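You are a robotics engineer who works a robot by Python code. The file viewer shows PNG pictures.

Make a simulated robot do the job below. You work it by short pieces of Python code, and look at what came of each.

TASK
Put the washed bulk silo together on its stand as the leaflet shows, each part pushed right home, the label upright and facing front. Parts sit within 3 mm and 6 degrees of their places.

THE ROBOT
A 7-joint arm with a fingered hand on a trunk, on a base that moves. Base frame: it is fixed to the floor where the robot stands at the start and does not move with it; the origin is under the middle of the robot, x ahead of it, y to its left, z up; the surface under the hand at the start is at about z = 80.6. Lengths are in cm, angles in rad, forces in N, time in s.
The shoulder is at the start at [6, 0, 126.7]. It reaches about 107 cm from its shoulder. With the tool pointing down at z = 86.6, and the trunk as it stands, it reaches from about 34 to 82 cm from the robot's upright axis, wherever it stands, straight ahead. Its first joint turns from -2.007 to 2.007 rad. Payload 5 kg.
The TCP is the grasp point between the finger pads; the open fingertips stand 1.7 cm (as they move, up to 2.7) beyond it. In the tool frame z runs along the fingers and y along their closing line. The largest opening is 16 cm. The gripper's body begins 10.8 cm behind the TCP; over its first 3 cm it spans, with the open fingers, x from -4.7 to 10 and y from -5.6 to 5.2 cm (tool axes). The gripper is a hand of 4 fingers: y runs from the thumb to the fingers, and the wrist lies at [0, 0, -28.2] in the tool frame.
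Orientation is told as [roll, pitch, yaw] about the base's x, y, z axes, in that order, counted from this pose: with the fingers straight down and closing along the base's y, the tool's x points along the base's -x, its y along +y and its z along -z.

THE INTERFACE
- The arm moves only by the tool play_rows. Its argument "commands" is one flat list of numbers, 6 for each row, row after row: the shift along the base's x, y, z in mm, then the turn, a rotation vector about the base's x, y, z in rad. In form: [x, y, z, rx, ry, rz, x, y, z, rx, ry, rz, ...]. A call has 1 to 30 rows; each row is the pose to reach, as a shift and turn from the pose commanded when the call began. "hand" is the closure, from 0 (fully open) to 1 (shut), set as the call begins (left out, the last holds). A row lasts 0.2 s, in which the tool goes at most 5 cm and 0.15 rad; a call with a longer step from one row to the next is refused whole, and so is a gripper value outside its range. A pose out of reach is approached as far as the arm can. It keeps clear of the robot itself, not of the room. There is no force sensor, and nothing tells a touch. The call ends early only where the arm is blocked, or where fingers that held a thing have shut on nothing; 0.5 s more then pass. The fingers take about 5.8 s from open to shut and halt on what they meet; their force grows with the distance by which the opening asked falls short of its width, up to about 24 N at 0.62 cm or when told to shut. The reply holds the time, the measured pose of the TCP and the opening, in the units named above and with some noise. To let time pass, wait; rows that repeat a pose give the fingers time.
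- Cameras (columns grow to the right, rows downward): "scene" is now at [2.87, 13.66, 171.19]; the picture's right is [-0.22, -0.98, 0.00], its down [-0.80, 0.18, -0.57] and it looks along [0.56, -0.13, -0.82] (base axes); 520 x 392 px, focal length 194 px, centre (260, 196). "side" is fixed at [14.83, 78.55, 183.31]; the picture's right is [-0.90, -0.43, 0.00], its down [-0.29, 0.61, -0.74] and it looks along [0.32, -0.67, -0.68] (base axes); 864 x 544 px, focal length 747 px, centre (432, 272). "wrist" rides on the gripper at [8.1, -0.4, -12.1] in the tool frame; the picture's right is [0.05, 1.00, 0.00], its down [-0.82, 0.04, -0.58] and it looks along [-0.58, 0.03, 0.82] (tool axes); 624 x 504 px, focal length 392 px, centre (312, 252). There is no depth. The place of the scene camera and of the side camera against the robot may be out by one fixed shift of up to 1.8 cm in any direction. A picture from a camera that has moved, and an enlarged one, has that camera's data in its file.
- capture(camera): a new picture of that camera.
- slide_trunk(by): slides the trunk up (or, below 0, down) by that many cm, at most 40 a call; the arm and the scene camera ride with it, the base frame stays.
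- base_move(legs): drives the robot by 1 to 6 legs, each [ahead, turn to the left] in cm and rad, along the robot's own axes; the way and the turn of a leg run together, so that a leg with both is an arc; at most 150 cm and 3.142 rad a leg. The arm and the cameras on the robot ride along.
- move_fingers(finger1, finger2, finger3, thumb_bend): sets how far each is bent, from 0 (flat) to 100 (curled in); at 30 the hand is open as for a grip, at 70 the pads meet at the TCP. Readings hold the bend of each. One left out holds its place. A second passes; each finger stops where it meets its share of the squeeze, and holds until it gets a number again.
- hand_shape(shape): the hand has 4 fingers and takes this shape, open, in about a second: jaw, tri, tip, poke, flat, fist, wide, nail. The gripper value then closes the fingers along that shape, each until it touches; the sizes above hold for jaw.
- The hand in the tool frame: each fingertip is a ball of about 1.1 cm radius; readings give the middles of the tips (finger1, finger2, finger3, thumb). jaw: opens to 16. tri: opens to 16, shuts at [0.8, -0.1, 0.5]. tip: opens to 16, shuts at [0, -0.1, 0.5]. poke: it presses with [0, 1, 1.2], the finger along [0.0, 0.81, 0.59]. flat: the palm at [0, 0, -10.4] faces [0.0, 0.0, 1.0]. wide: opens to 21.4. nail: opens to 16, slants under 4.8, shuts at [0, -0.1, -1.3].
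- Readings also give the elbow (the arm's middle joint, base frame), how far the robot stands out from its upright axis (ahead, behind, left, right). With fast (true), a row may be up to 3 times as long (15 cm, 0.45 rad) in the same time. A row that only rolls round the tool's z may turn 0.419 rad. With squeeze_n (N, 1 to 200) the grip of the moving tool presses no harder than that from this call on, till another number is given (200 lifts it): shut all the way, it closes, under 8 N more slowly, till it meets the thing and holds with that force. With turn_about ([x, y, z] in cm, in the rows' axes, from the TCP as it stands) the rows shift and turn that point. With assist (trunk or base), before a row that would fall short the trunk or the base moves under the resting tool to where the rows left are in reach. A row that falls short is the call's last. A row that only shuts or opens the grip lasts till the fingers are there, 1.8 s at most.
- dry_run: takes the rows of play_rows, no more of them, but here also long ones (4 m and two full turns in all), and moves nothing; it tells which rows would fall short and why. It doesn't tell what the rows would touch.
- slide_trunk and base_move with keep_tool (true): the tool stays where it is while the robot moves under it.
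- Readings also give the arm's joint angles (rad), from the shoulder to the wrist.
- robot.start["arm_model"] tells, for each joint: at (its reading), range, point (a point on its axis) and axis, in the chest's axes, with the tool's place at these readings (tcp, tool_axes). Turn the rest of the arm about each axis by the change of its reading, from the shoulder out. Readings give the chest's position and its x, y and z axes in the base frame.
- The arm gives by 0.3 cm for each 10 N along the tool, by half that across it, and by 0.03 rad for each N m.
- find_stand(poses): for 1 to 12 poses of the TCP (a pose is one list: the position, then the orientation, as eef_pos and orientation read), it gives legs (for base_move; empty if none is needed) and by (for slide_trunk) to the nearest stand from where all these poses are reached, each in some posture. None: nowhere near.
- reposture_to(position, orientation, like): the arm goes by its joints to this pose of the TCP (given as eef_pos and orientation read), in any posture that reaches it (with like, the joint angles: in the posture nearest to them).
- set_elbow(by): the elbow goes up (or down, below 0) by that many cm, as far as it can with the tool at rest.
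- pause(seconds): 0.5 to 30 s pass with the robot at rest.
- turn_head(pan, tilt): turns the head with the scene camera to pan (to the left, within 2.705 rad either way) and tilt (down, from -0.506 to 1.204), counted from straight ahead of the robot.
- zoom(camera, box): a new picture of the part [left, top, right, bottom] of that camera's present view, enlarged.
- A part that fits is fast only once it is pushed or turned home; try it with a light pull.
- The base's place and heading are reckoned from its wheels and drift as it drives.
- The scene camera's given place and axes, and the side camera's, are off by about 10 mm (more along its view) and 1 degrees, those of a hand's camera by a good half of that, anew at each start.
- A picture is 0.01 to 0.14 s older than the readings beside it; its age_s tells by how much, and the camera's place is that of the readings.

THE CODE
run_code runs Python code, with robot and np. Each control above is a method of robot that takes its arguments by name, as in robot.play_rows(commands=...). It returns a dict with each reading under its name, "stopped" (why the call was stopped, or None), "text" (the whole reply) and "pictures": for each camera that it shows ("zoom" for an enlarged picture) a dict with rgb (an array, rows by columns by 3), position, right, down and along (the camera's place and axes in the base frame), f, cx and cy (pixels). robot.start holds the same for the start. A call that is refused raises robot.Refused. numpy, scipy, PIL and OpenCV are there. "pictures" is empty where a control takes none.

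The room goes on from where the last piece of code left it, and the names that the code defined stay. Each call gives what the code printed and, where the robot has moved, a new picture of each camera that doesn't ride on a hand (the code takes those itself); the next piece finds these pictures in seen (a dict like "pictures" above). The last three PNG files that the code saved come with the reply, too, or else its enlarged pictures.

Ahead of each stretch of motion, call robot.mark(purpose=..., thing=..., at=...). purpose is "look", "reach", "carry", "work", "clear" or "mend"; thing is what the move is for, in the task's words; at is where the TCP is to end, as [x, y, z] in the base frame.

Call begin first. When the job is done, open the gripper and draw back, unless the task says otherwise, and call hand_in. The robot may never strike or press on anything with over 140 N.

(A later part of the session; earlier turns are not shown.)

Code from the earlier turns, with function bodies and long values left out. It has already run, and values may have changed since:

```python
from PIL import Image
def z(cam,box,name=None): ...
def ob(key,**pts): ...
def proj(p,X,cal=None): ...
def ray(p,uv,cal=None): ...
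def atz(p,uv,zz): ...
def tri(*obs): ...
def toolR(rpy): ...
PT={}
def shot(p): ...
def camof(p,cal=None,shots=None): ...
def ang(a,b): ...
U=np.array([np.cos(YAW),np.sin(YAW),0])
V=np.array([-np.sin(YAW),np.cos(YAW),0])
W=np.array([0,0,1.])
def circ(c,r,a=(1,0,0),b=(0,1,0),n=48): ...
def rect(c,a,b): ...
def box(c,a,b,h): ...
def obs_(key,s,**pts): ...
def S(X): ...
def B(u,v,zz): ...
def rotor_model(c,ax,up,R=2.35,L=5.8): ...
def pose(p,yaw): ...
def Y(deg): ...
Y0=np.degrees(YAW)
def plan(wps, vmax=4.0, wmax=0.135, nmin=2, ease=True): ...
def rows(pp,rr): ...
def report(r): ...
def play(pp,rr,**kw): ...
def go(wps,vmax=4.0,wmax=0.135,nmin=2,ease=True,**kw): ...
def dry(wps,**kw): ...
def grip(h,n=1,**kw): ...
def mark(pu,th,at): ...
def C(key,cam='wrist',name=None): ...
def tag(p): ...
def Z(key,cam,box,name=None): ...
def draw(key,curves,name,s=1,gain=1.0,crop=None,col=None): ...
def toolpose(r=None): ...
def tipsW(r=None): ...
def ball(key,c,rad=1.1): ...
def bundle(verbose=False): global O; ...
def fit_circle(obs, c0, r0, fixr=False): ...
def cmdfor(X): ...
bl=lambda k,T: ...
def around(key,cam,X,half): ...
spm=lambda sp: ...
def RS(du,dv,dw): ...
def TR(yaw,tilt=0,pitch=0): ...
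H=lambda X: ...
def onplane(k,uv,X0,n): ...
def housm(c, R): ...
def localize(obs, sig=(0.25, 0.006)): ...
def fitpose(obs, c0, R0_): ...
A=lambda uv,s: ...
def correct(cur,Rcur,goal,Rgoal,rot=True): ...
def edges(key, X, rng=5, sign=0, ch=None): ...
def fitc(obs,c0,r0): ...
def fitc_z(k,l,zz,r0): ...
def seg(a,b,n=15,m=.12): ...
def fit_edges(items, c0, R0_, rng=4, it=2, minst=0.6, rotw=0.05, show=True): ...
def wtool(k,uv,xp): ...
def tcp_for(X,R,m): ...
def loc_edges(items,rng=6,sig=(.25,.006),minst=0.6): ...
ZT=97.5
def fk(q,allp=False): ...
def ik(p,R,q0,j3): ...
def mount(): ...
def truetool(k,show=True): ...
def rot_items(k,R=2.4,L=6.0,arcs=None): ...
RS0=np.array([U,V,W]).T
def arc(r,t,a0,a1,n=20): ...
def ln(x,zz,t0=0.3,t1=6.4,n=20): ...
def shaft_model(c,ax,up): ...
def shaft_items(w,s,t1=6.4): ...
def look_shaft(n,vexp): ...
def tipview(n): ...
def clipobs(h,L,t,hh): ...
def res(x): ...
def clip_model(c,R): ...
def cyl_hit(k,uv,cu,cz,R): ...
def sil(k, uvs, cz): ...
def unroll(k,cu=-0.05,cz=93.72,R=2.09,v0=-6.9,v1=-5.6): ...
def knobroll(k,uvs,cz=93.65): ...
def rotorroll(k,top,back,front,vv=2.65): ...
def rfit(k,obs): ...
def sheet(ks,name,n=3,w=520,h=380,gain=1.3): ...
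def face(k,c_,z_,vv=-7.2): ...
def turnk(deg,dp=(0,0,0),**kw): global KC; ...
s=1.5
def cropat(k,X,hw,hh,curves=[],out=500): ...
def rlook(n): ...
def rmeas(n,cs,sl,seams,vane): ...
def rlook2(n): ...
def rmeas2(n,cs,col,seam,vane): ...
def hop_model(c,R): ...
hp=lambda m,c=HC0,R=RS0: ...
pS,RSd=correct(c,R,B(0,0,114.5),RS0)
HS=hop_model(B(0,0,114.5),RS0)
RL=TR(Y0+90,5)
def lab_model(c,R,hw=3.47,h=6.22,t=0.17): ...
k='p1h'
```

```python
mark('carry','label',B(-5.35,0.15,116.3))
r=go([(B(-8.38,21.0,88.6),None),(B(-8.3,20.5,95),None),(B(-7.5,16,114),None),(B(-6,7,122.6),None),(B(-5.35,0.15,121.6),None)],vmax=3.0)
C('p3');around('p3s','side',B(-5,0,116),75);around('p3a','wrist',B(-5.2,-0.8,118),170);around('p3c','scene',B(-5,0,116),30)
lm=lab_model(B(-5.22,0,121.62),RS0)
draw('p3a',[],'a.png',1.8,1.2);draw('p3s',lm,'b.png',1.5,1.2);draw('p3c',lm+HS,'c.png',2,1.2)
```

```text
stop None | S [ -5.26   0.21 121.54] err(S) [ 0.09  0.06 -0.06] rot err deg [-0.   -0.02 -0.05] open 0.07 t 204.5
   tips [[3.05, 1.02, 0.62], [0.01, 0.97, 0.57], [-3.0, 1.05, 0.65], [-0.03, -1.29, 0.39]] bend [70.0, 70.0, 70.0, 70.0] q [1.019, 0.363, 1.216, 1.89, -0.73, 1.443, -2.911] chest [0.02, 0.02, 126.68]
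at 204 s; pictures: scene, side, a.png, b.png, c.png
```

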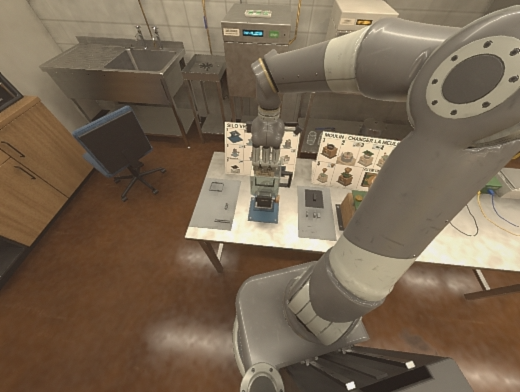

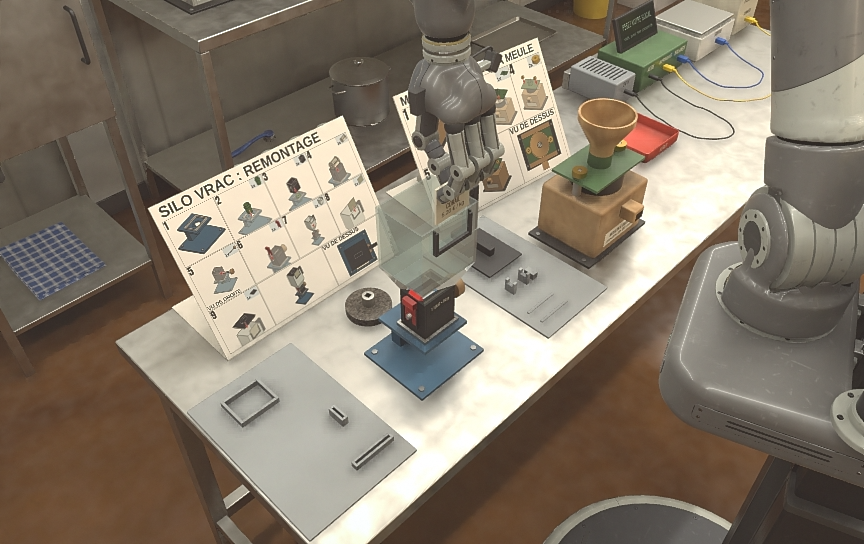

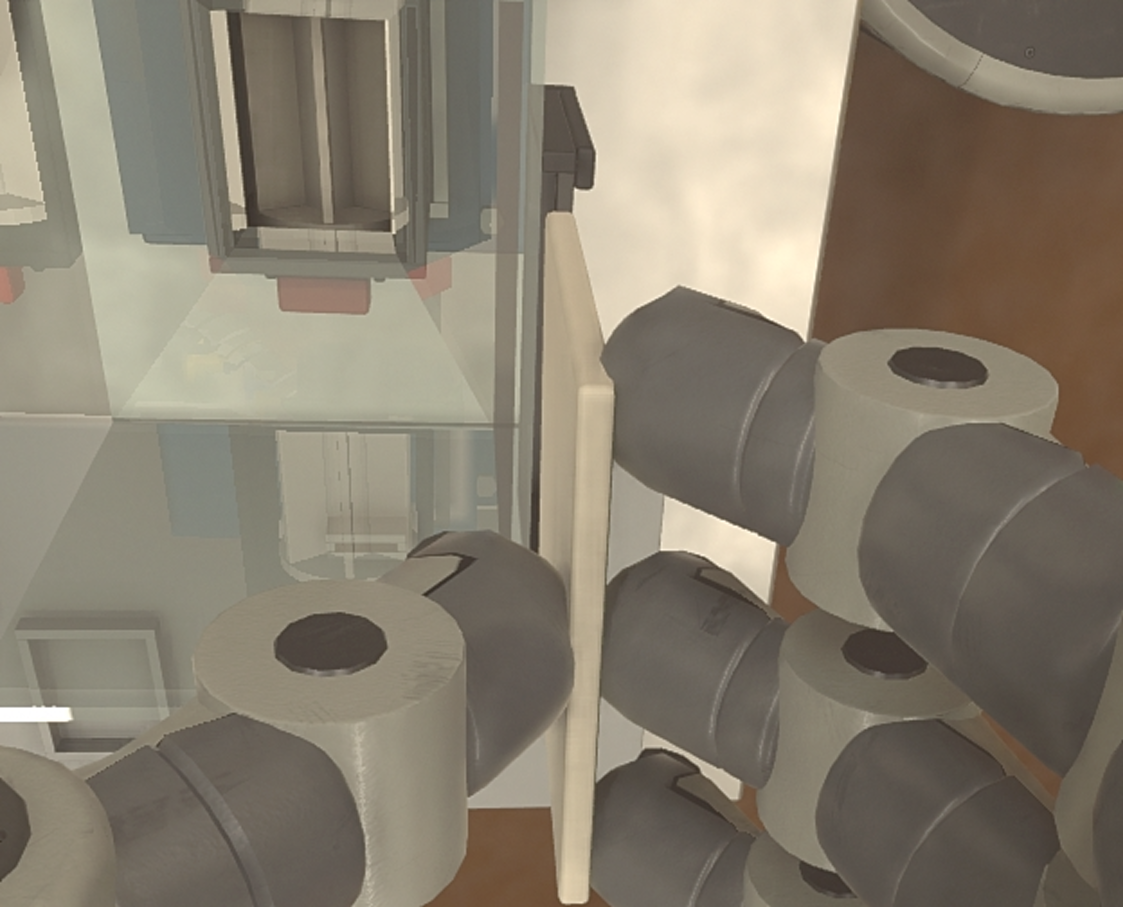

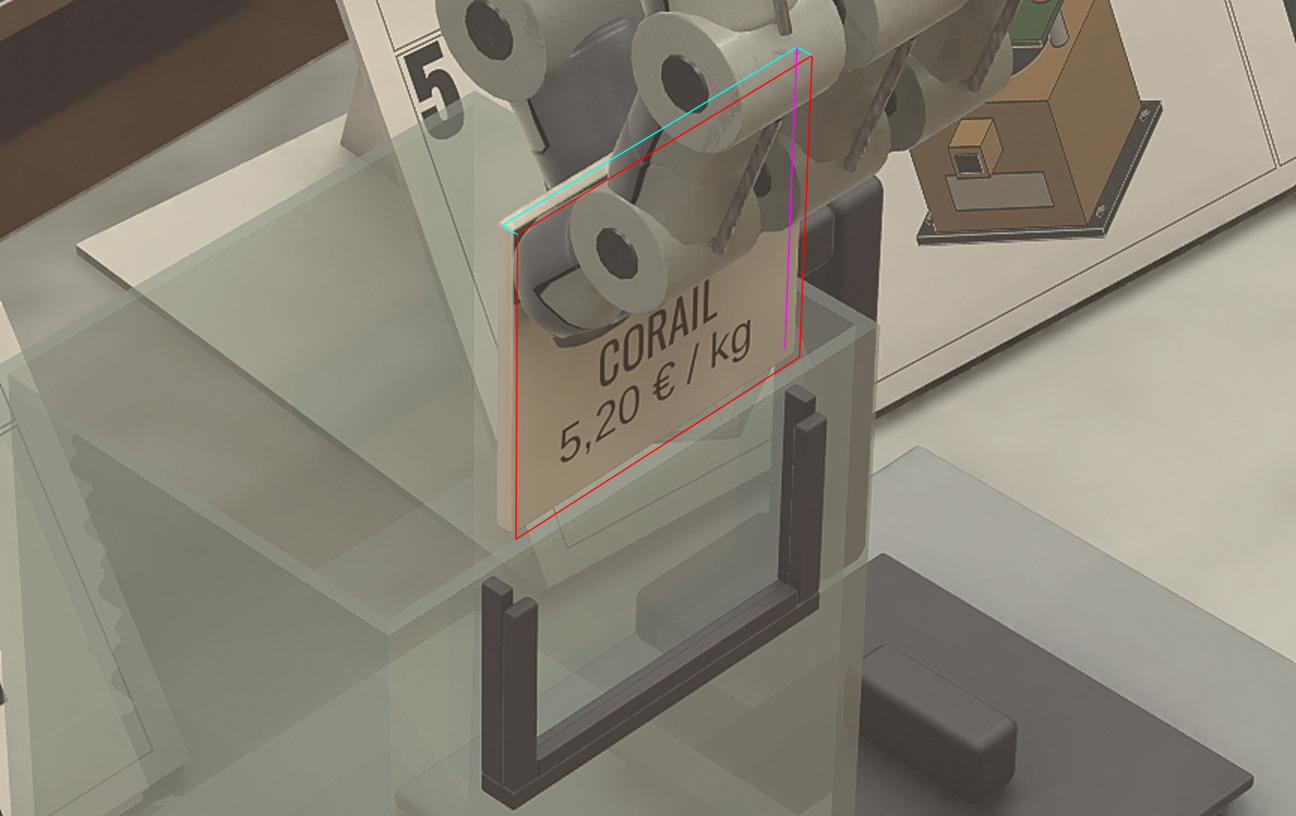

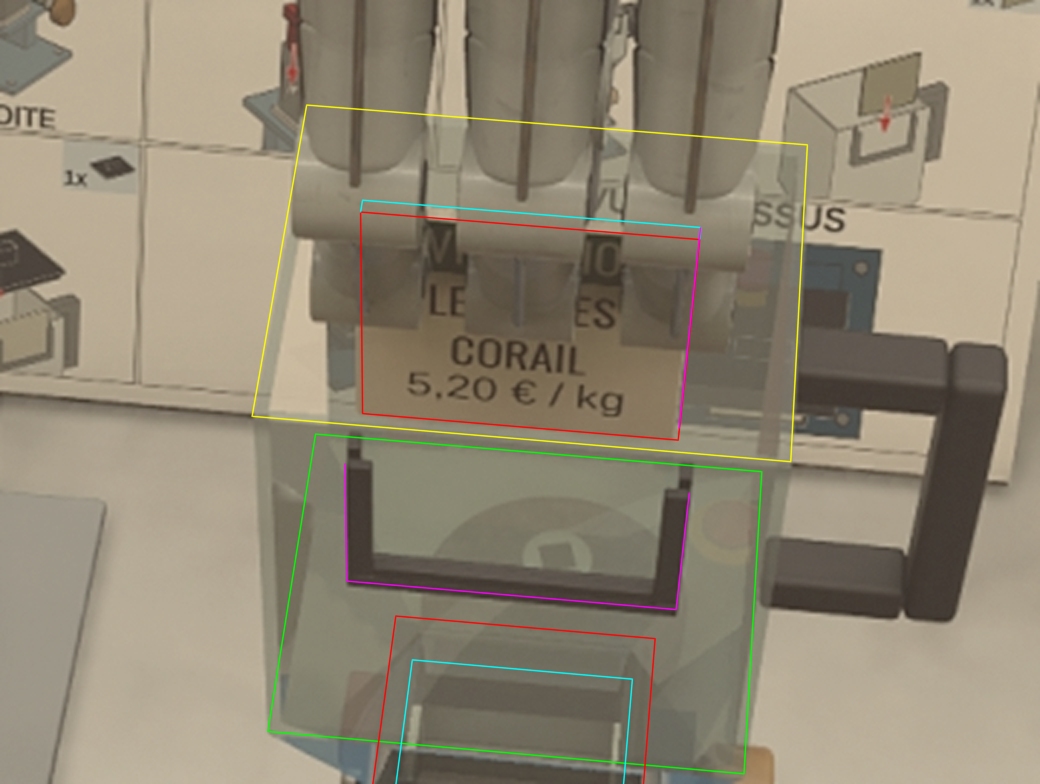

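```python
around('p3b','wrist',B(-5.3,-3.6,114.6),35);draw('p3b',[],'a.png',1.5,1.4);draw('p3',[],'b.png',2,1.2)
localize([('p3a',B(-5.76,-3.84,114.12),A((596,149),1.8)),('p3a',B(-5.76,-3.32,114.12),A((593,189),1.8)),('p3a',B(-5.76,-3.83,109.9),A((576,86),1.8)),('p3a',B(-2.9,3.57,ZT),A((427,280),1.8)),('p3a',B(2.9,3.57,ZT),A((211,272),1.8))])
truetool('p3')
hw,h,t=3.46,6.2,0.17
c,R,a=fitpose([('p3a',(t,-hw,-h),A((546,212),1.8)),('p3a',(-t,-hw,-h),A((573,213),1.8)),('p3a',(t,-hw,0),A((581,385),1.8)),('p3a',(-t,-hw,0),A((615,386),1.8)),('p3a',(t,hw,0),A((561,903),1.8)),('p3a',(-t,hw,0),A((589,904),1.8)),
 ('p3s',(t,hw,0),A((498,221),s)),('p3s',(-t,hw,-h),A((513,534),s)),('p3s',(t,hw,-h),A((497,524),s)),('p3s',(-t,-hw,-h),A((797,351),s))],B(-5.22,0,121.62),RS0)
print('bottom',S(c+R@[0,hw,-h]),S(c+R@[0,-hw,-h]))
```

```text
loc [-0.02 -0.32  0.12] [-0.29  0.03 -0.35] max px 0.731698691865745
true tool [ -5.24  -0.03 121.31] minus cmd [ 0.11 -0.18 -0.29] rot [ 0.3  -0.17  0.18]
pose S [ -5.22   0.01 121.7 ] rot(u,v,w) deg [ 0.55 -0.23  0.42] res [-0.2 -2.5 -1.2 -2.6  0.2  0.6  1.   0.4 -1.6  3.3 -2.2  2.4  3.5 -0.3  0.3  0.6  1.1  1.2 -1.8  2.7]
bottom [ -5.22   3.53 115.53] [ -5.17  -3.39 115.46]
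at 204 s; pictures: a.png, b.png
```

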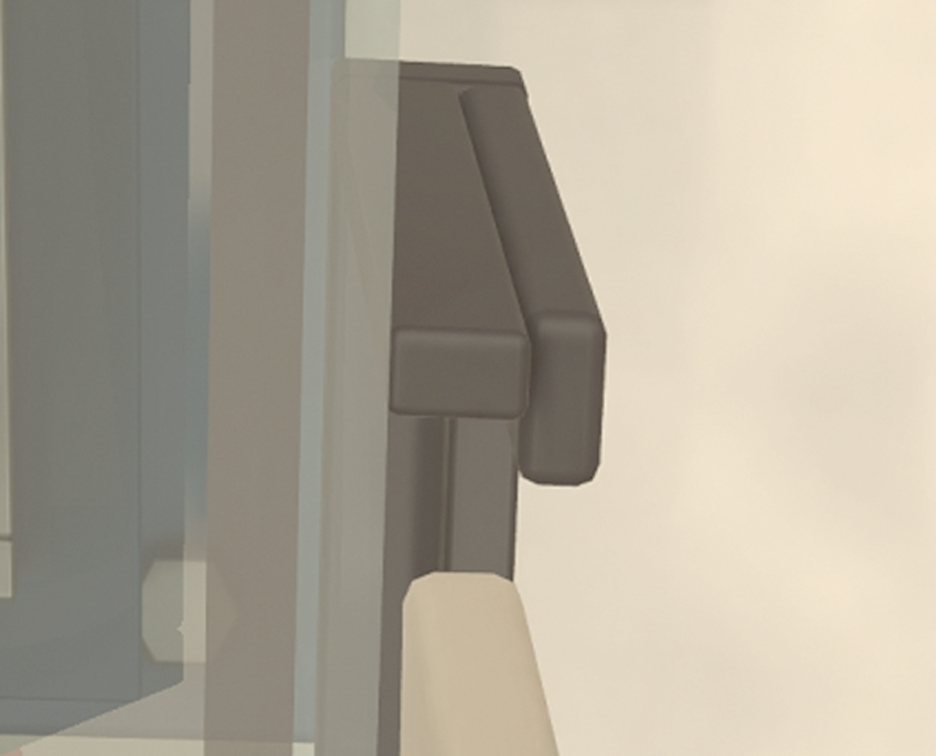

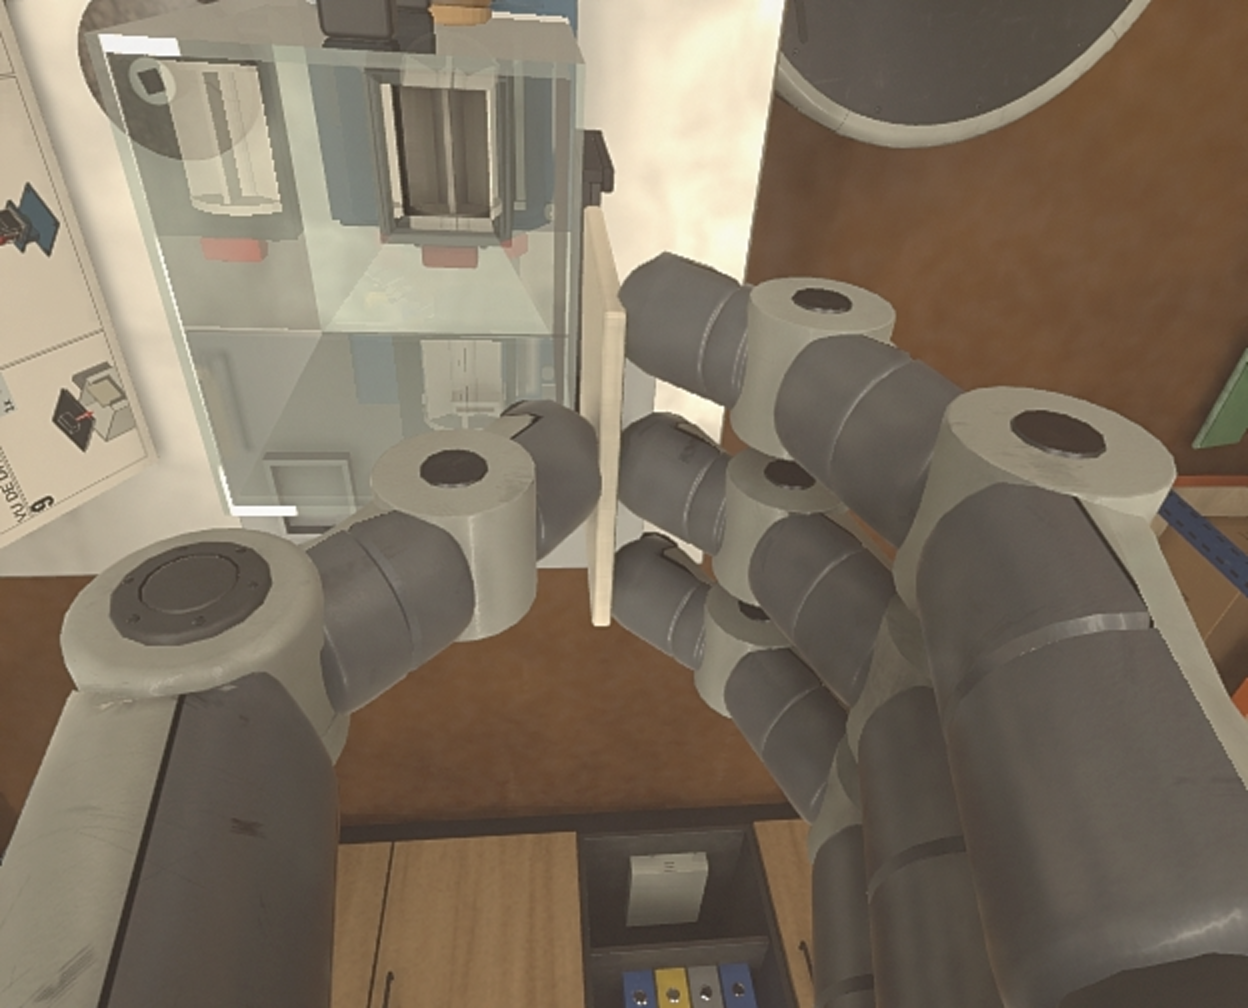

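```python
pL,RLd=correct(c,R,B(-5.24,-0.02,116.35),RS0);print(S(pL))
mark('carry','label',pL)
r=go([(pL+4.5*W,RLd)],vmax=0.5)
def llook(n):
    C(n);around(n+'s','side',B(-5,0,114.5),45);around(n+'b','wrist',B(-5.3,-3.6,114.6),35);around(n+'c','scene',B(-5,0,114.5),14)
    draw(n+'b',[],'a.png',1.5,1.4);draw(n+'s',[],'b.png',1.5,1.2);draw(n+'c',[],'c.png',2,1.2)
llook('p4')
```

```text
[ -5.37   0.12 116.25]
stop None | S [ -5.31   0.27 120.68] err(S) [ 0.06  0.15 -0.07] rot err deg [-0.08 -0.13  0.14] open 0.07 t 205.1
   tips [[3.05, 1.02, 0.62], [0.01, 0.97, 0.57], [-3.0, 1.05, 0.65], [-0.03, -1.29, 0.39]] bend [70.0, 70.0, 70.0, 70.0] q [0.998, 0.374, 1.201, 1.899, -0.744, 1.429, -2.889] chest [0.05, 0.02, 126.68]
at 205 s; pictures: scene, side, a.png, b.png, c.png
```

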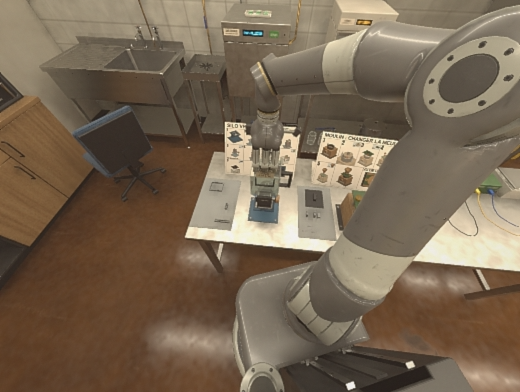

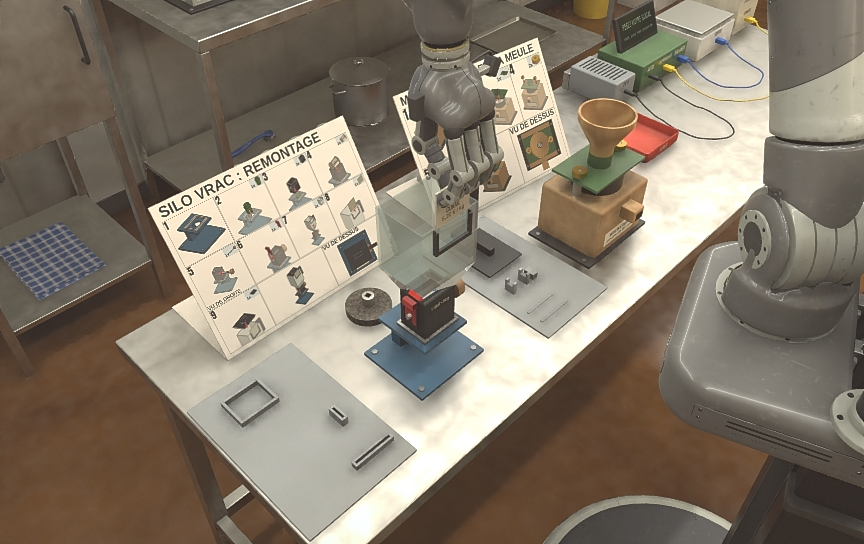

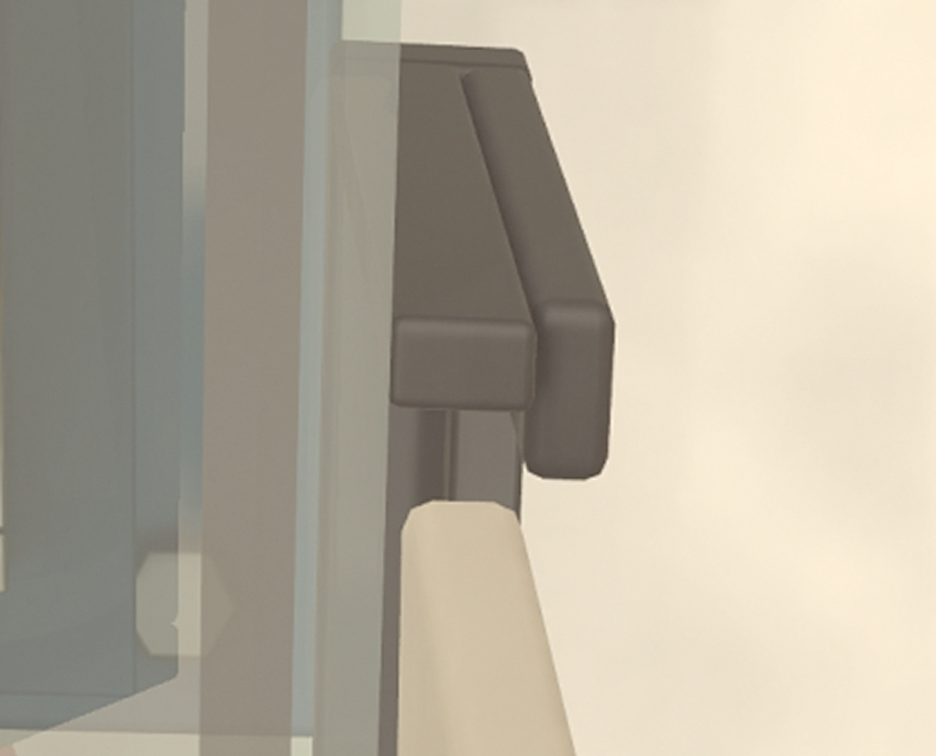

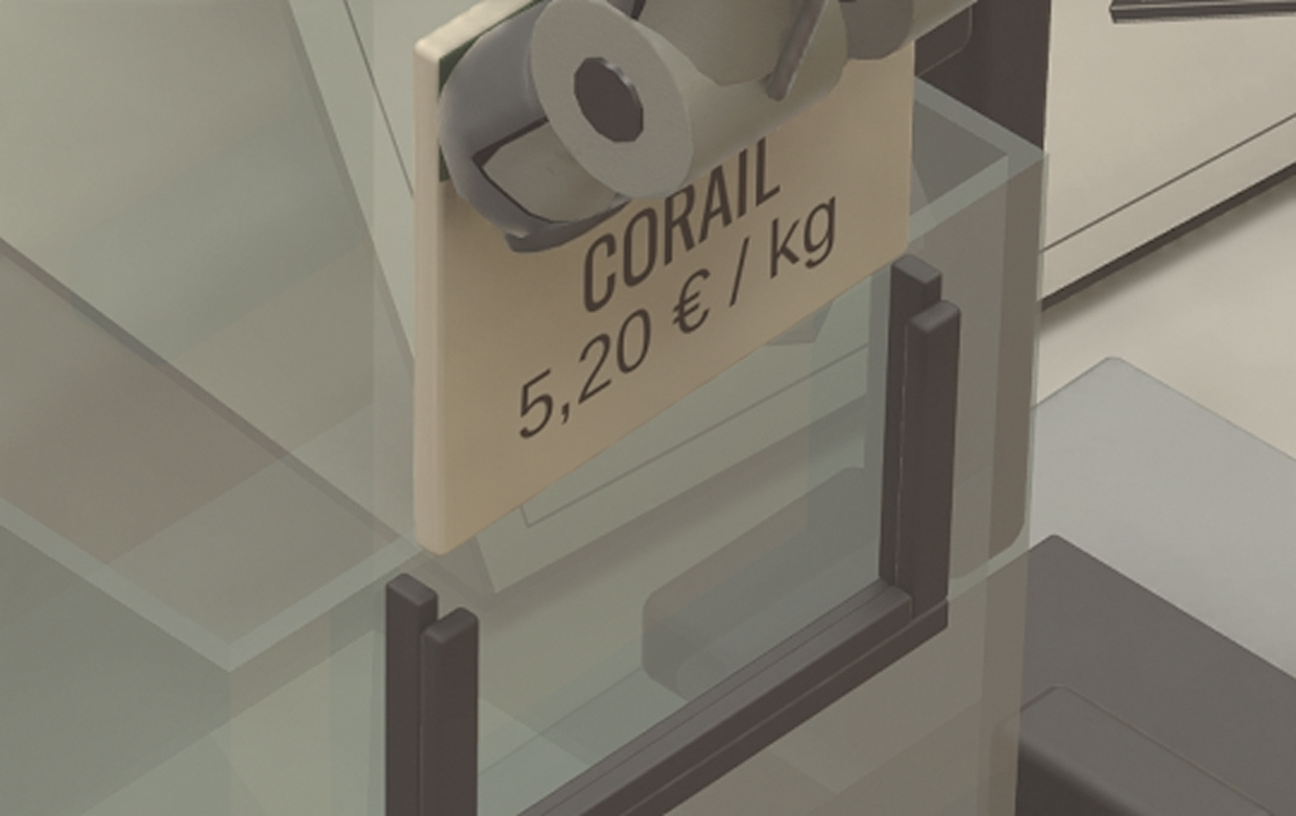

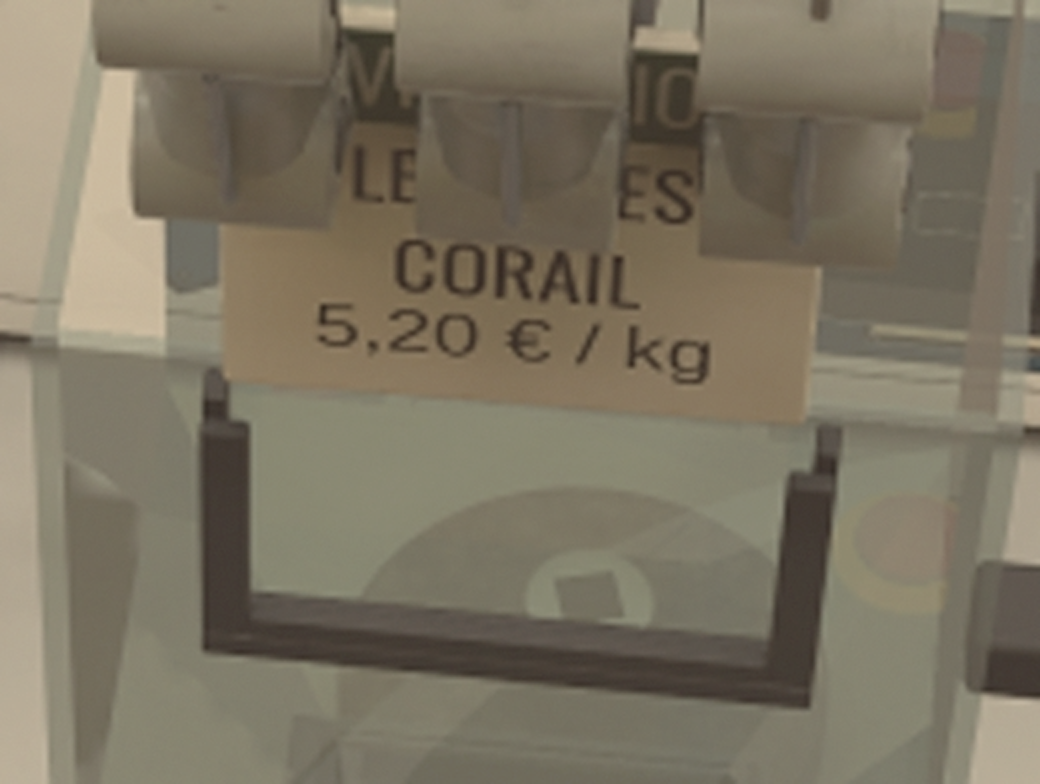

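```python
pL=pL-0.12*V
mark('carry','label',pL)
r=go([(pL+4.4*W,None),(pL+3.3*W,None)],vmax=0.3)
llook('p5')
```

```text
stop None | S [ -5.35   0.05 119.53] err(S) [ 0.02  0.06 -0.02] rot err deg [ 0.04 -0.25  0.14] open 0.07 t 207.0
   tips [[3.02, 1.01, 0.71], [0.01, 0.97, 0.57], [-3.0, 1.05, 0.65], [-0.03, -1.22, 0.36]] bend [70.0, 70.0, 70.0, 70.0] q [0.991, 0.387, 1.19, 1.918, -0.749, 1.396, -2.868] chest [0.03, 0.01, 126.68]
at 207 s; pictures: scene, side, a.png, b.png, c.png
```

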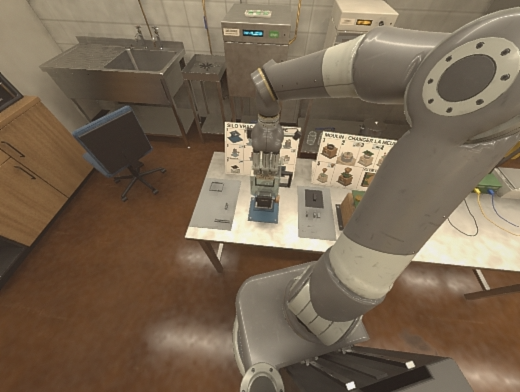

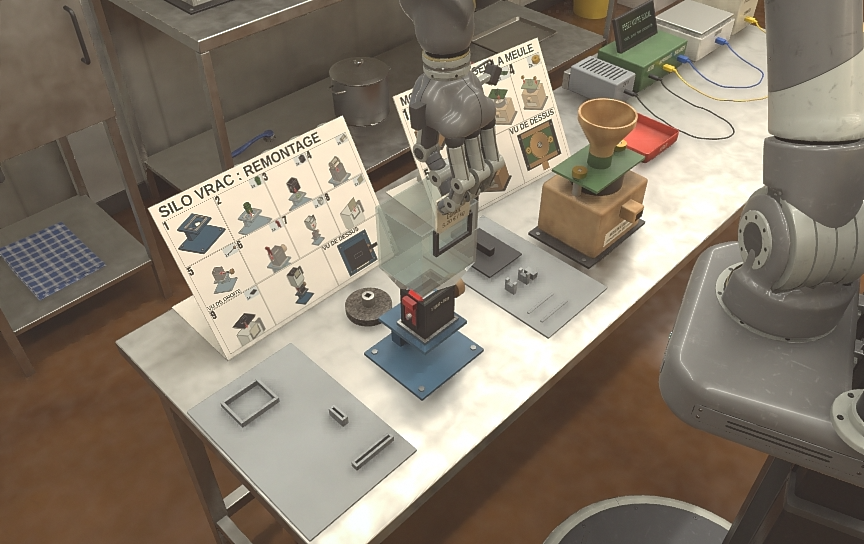

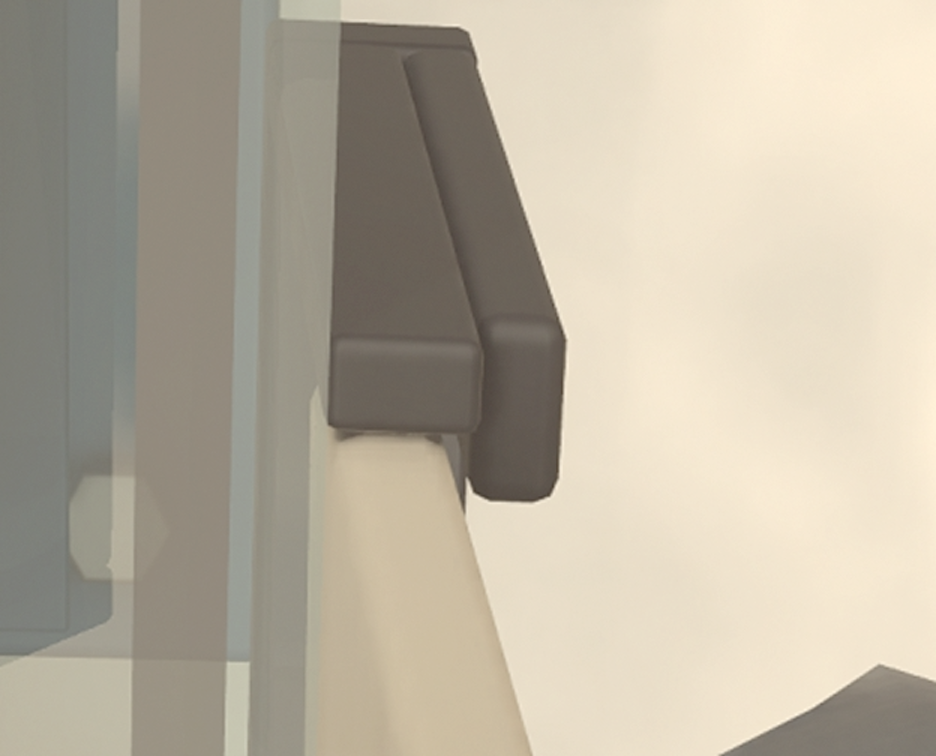

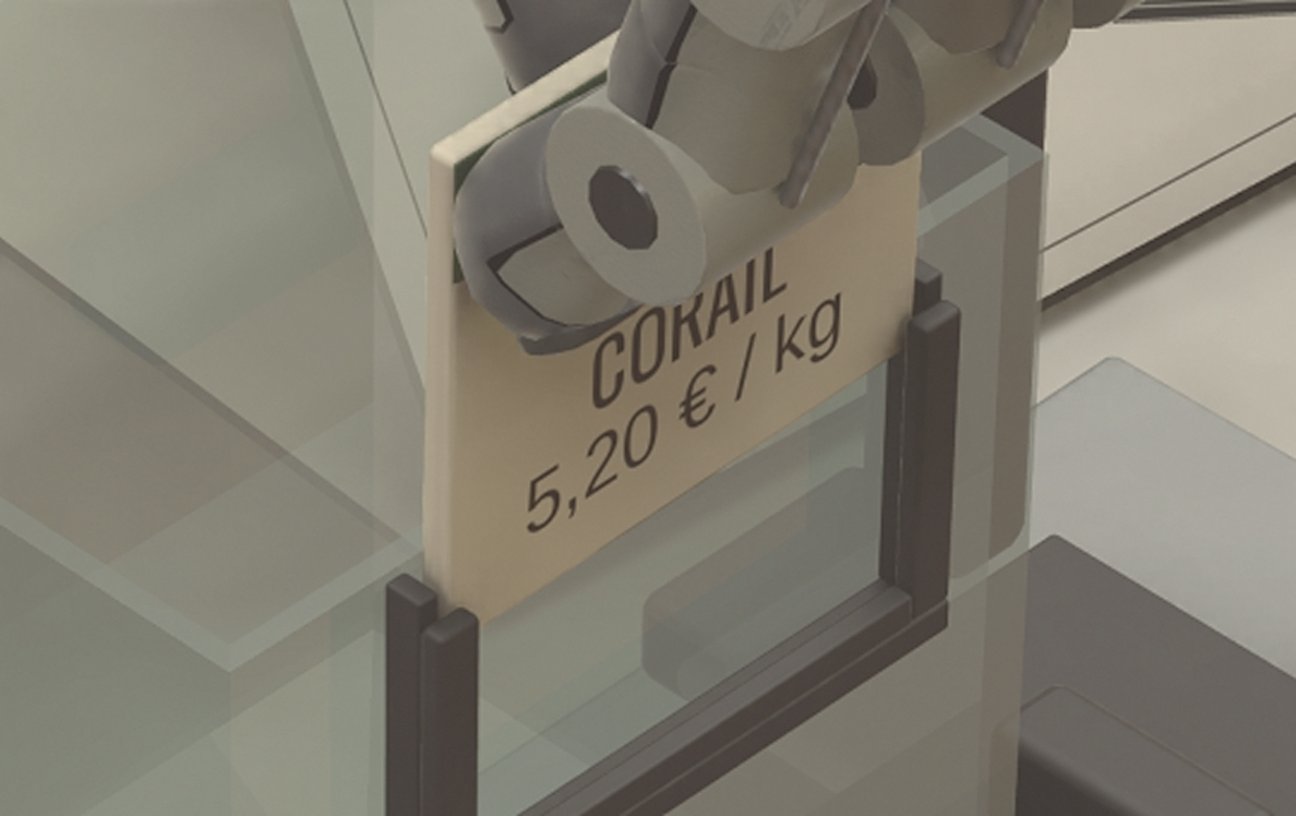

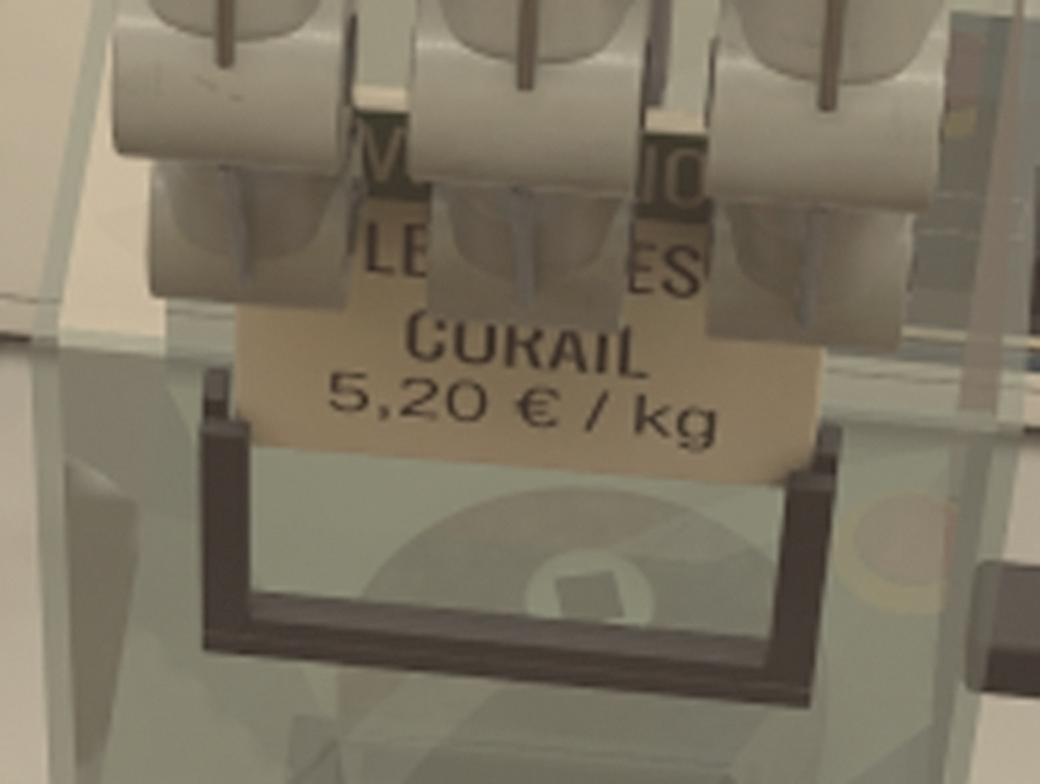

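```python
pL=pL+0.03*V
mark('work','label',pL)
r=go([(pL+0.3*W,None),(pL-0.4*W,None)],vmax=0.7,squeeze_n=14)
C('p6');around('p6s','side',B(-5,0,113.5),50);around('p6c','scene',B(-5,0,113.5),16)
LS=lab_model(B(-5.22,-0.02,116.35),RS0)
draw('p6s',LS,'b.png',1.5,1.2);draw('p6c',[],'c.png',2,1.2);draw('p6',[],'a.png',2,1.2);print(np.array([S(t) for t in tipsW()]))
```

```text
stop None | S [ -5.31  -0.02 116.18] err(S) [ 0.06 -0.05  0.33] rot err deg [-0.02 -0.3   0.2 ] open 0.08 t 208.7
   tips [[3.0, 1.03, 0.57], [0.01, 0.97, 0.57], [-3.0, 1.05, 0.65], [-0.03, -1.22, 0.36]] bend [70.0, 70.0, 70.0, 70.0] q [0.944, 0.44, 1.145, 1.96, -0.775, 1.311, -2.791] chest [-0.03, 0.0, 126.7]
[[ -6.4   -3.02 115.73]
 [ -6.33  -0.03 115.7 ]
 [ -6.4    2.98 115.59]
 [ -4.13   0.   115.72]]
at 209 s; pictures: scene, side, b.png, c.png, a.png
```

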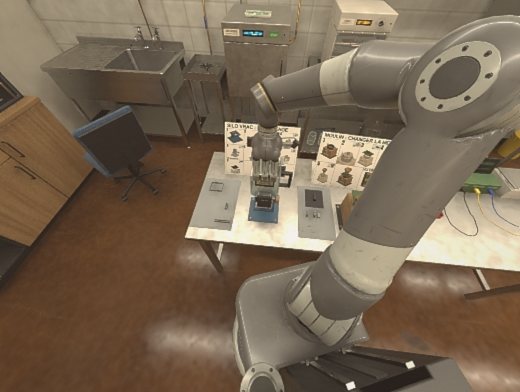

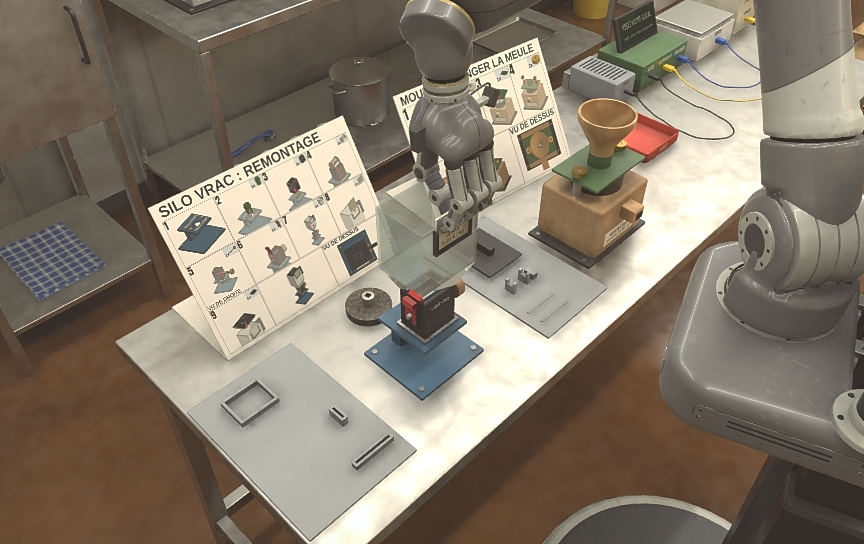

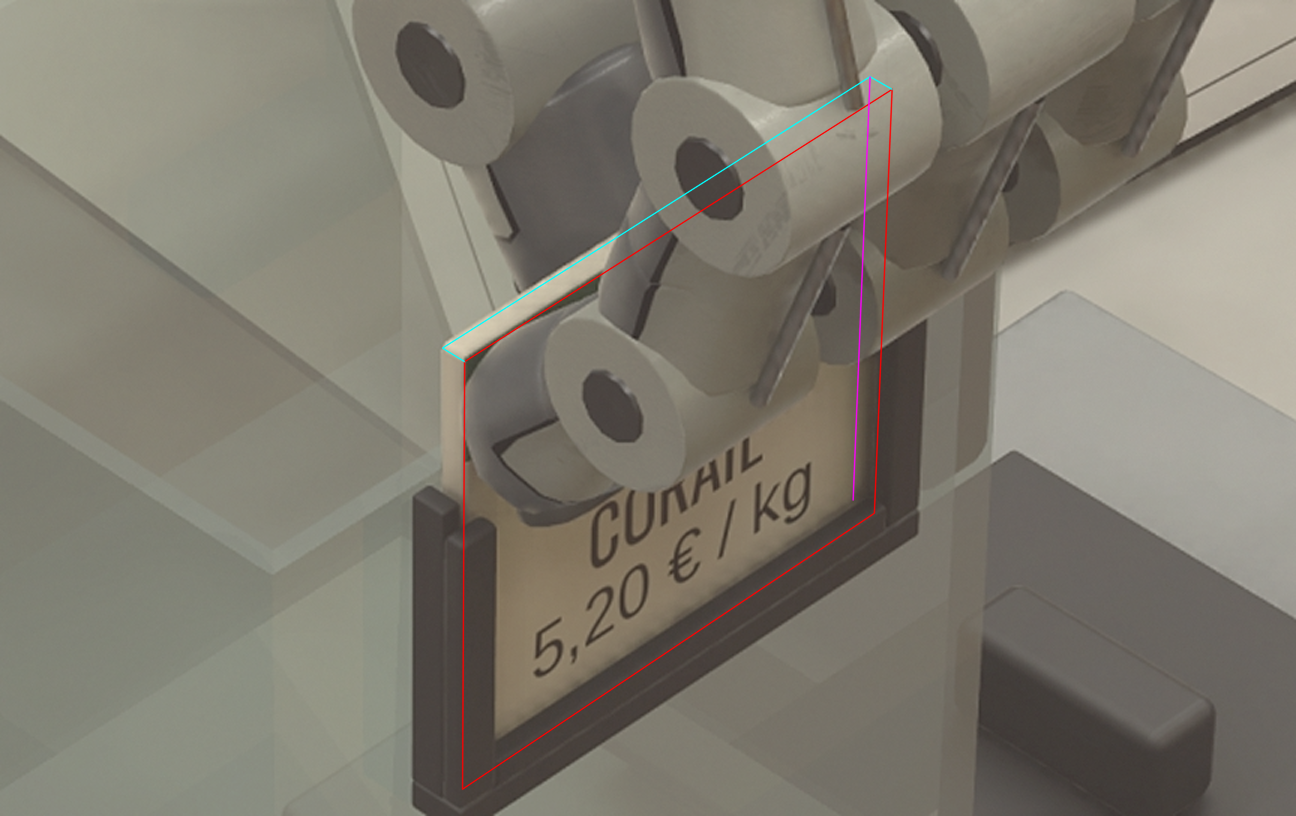

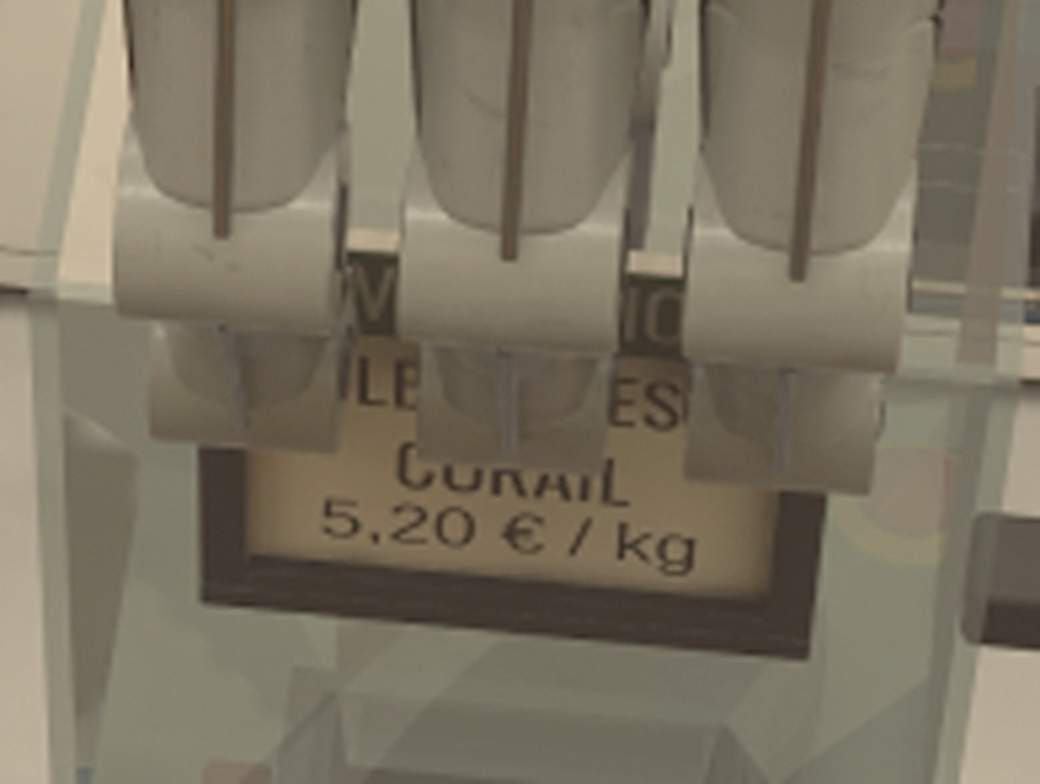

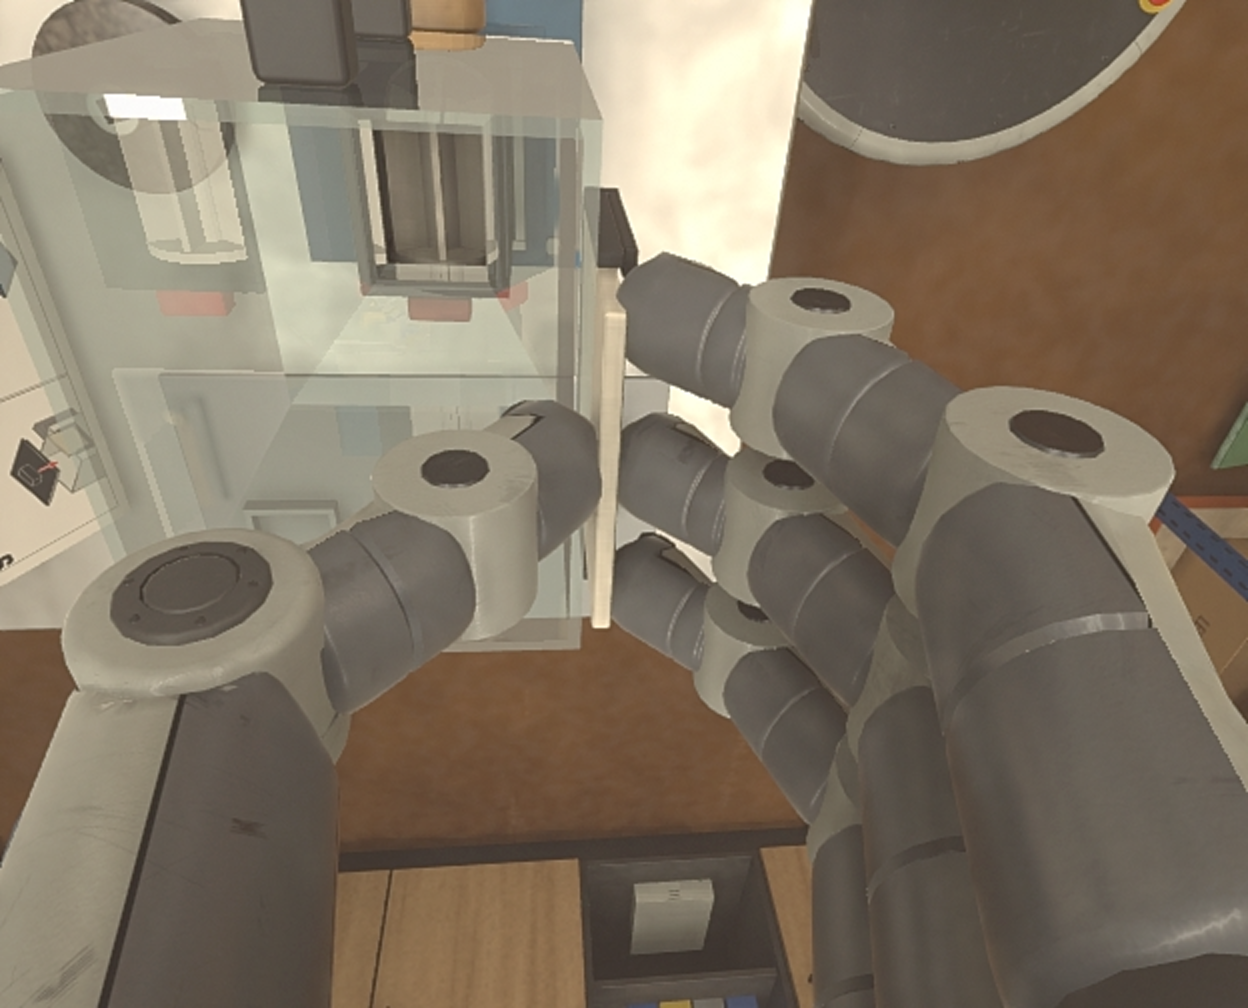

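```python
mark('work','label',pL+0.25*W)
r=go([(pL+0.25*W,None)],vmax=0.4)
around('p7s','side',B(-5,0,113.5),50)
Image.fromarray(np.hstack([draw(k,LS,None,2,1.3,crop=(250,180,560,544)) for k in('p6s','p7s')])).save('a.png')
around('q0s','side',B(10.8,-27.4,82),55);around('q0c','scene',B(10.8,-27.4,82),22)
draw('q0s',[np.array([PT[k] for k in('lFL','lFR','lBR','lBL','lFL')])],'b.png',1.5,1.4)
Z('lf4','side',[205,295,295,352],'c.png')
```

```text
stop None | S [ -5.32  -0.07 116.52] err(S) [ 0.05 -0.1   0.02] rot err deg [-0.02 -0.19  0.31] open 0.08 t 209.5
   tips [[3.0, 1.03, 0.57], [0.01, 0.97, 0.57], [-3.0, 1.05, 0.65], [-0.03, -1.22, 0.36]] bend [70.0, 70.0, 70.0, 70.0] q [0.949, 0.433, 1.15, 1.957, -0.77, 1.319, -2.801] chest [0.04, 0.01, 126.67]
at 210 s; pictures: scene, side, a.png, b.png, c.png
```

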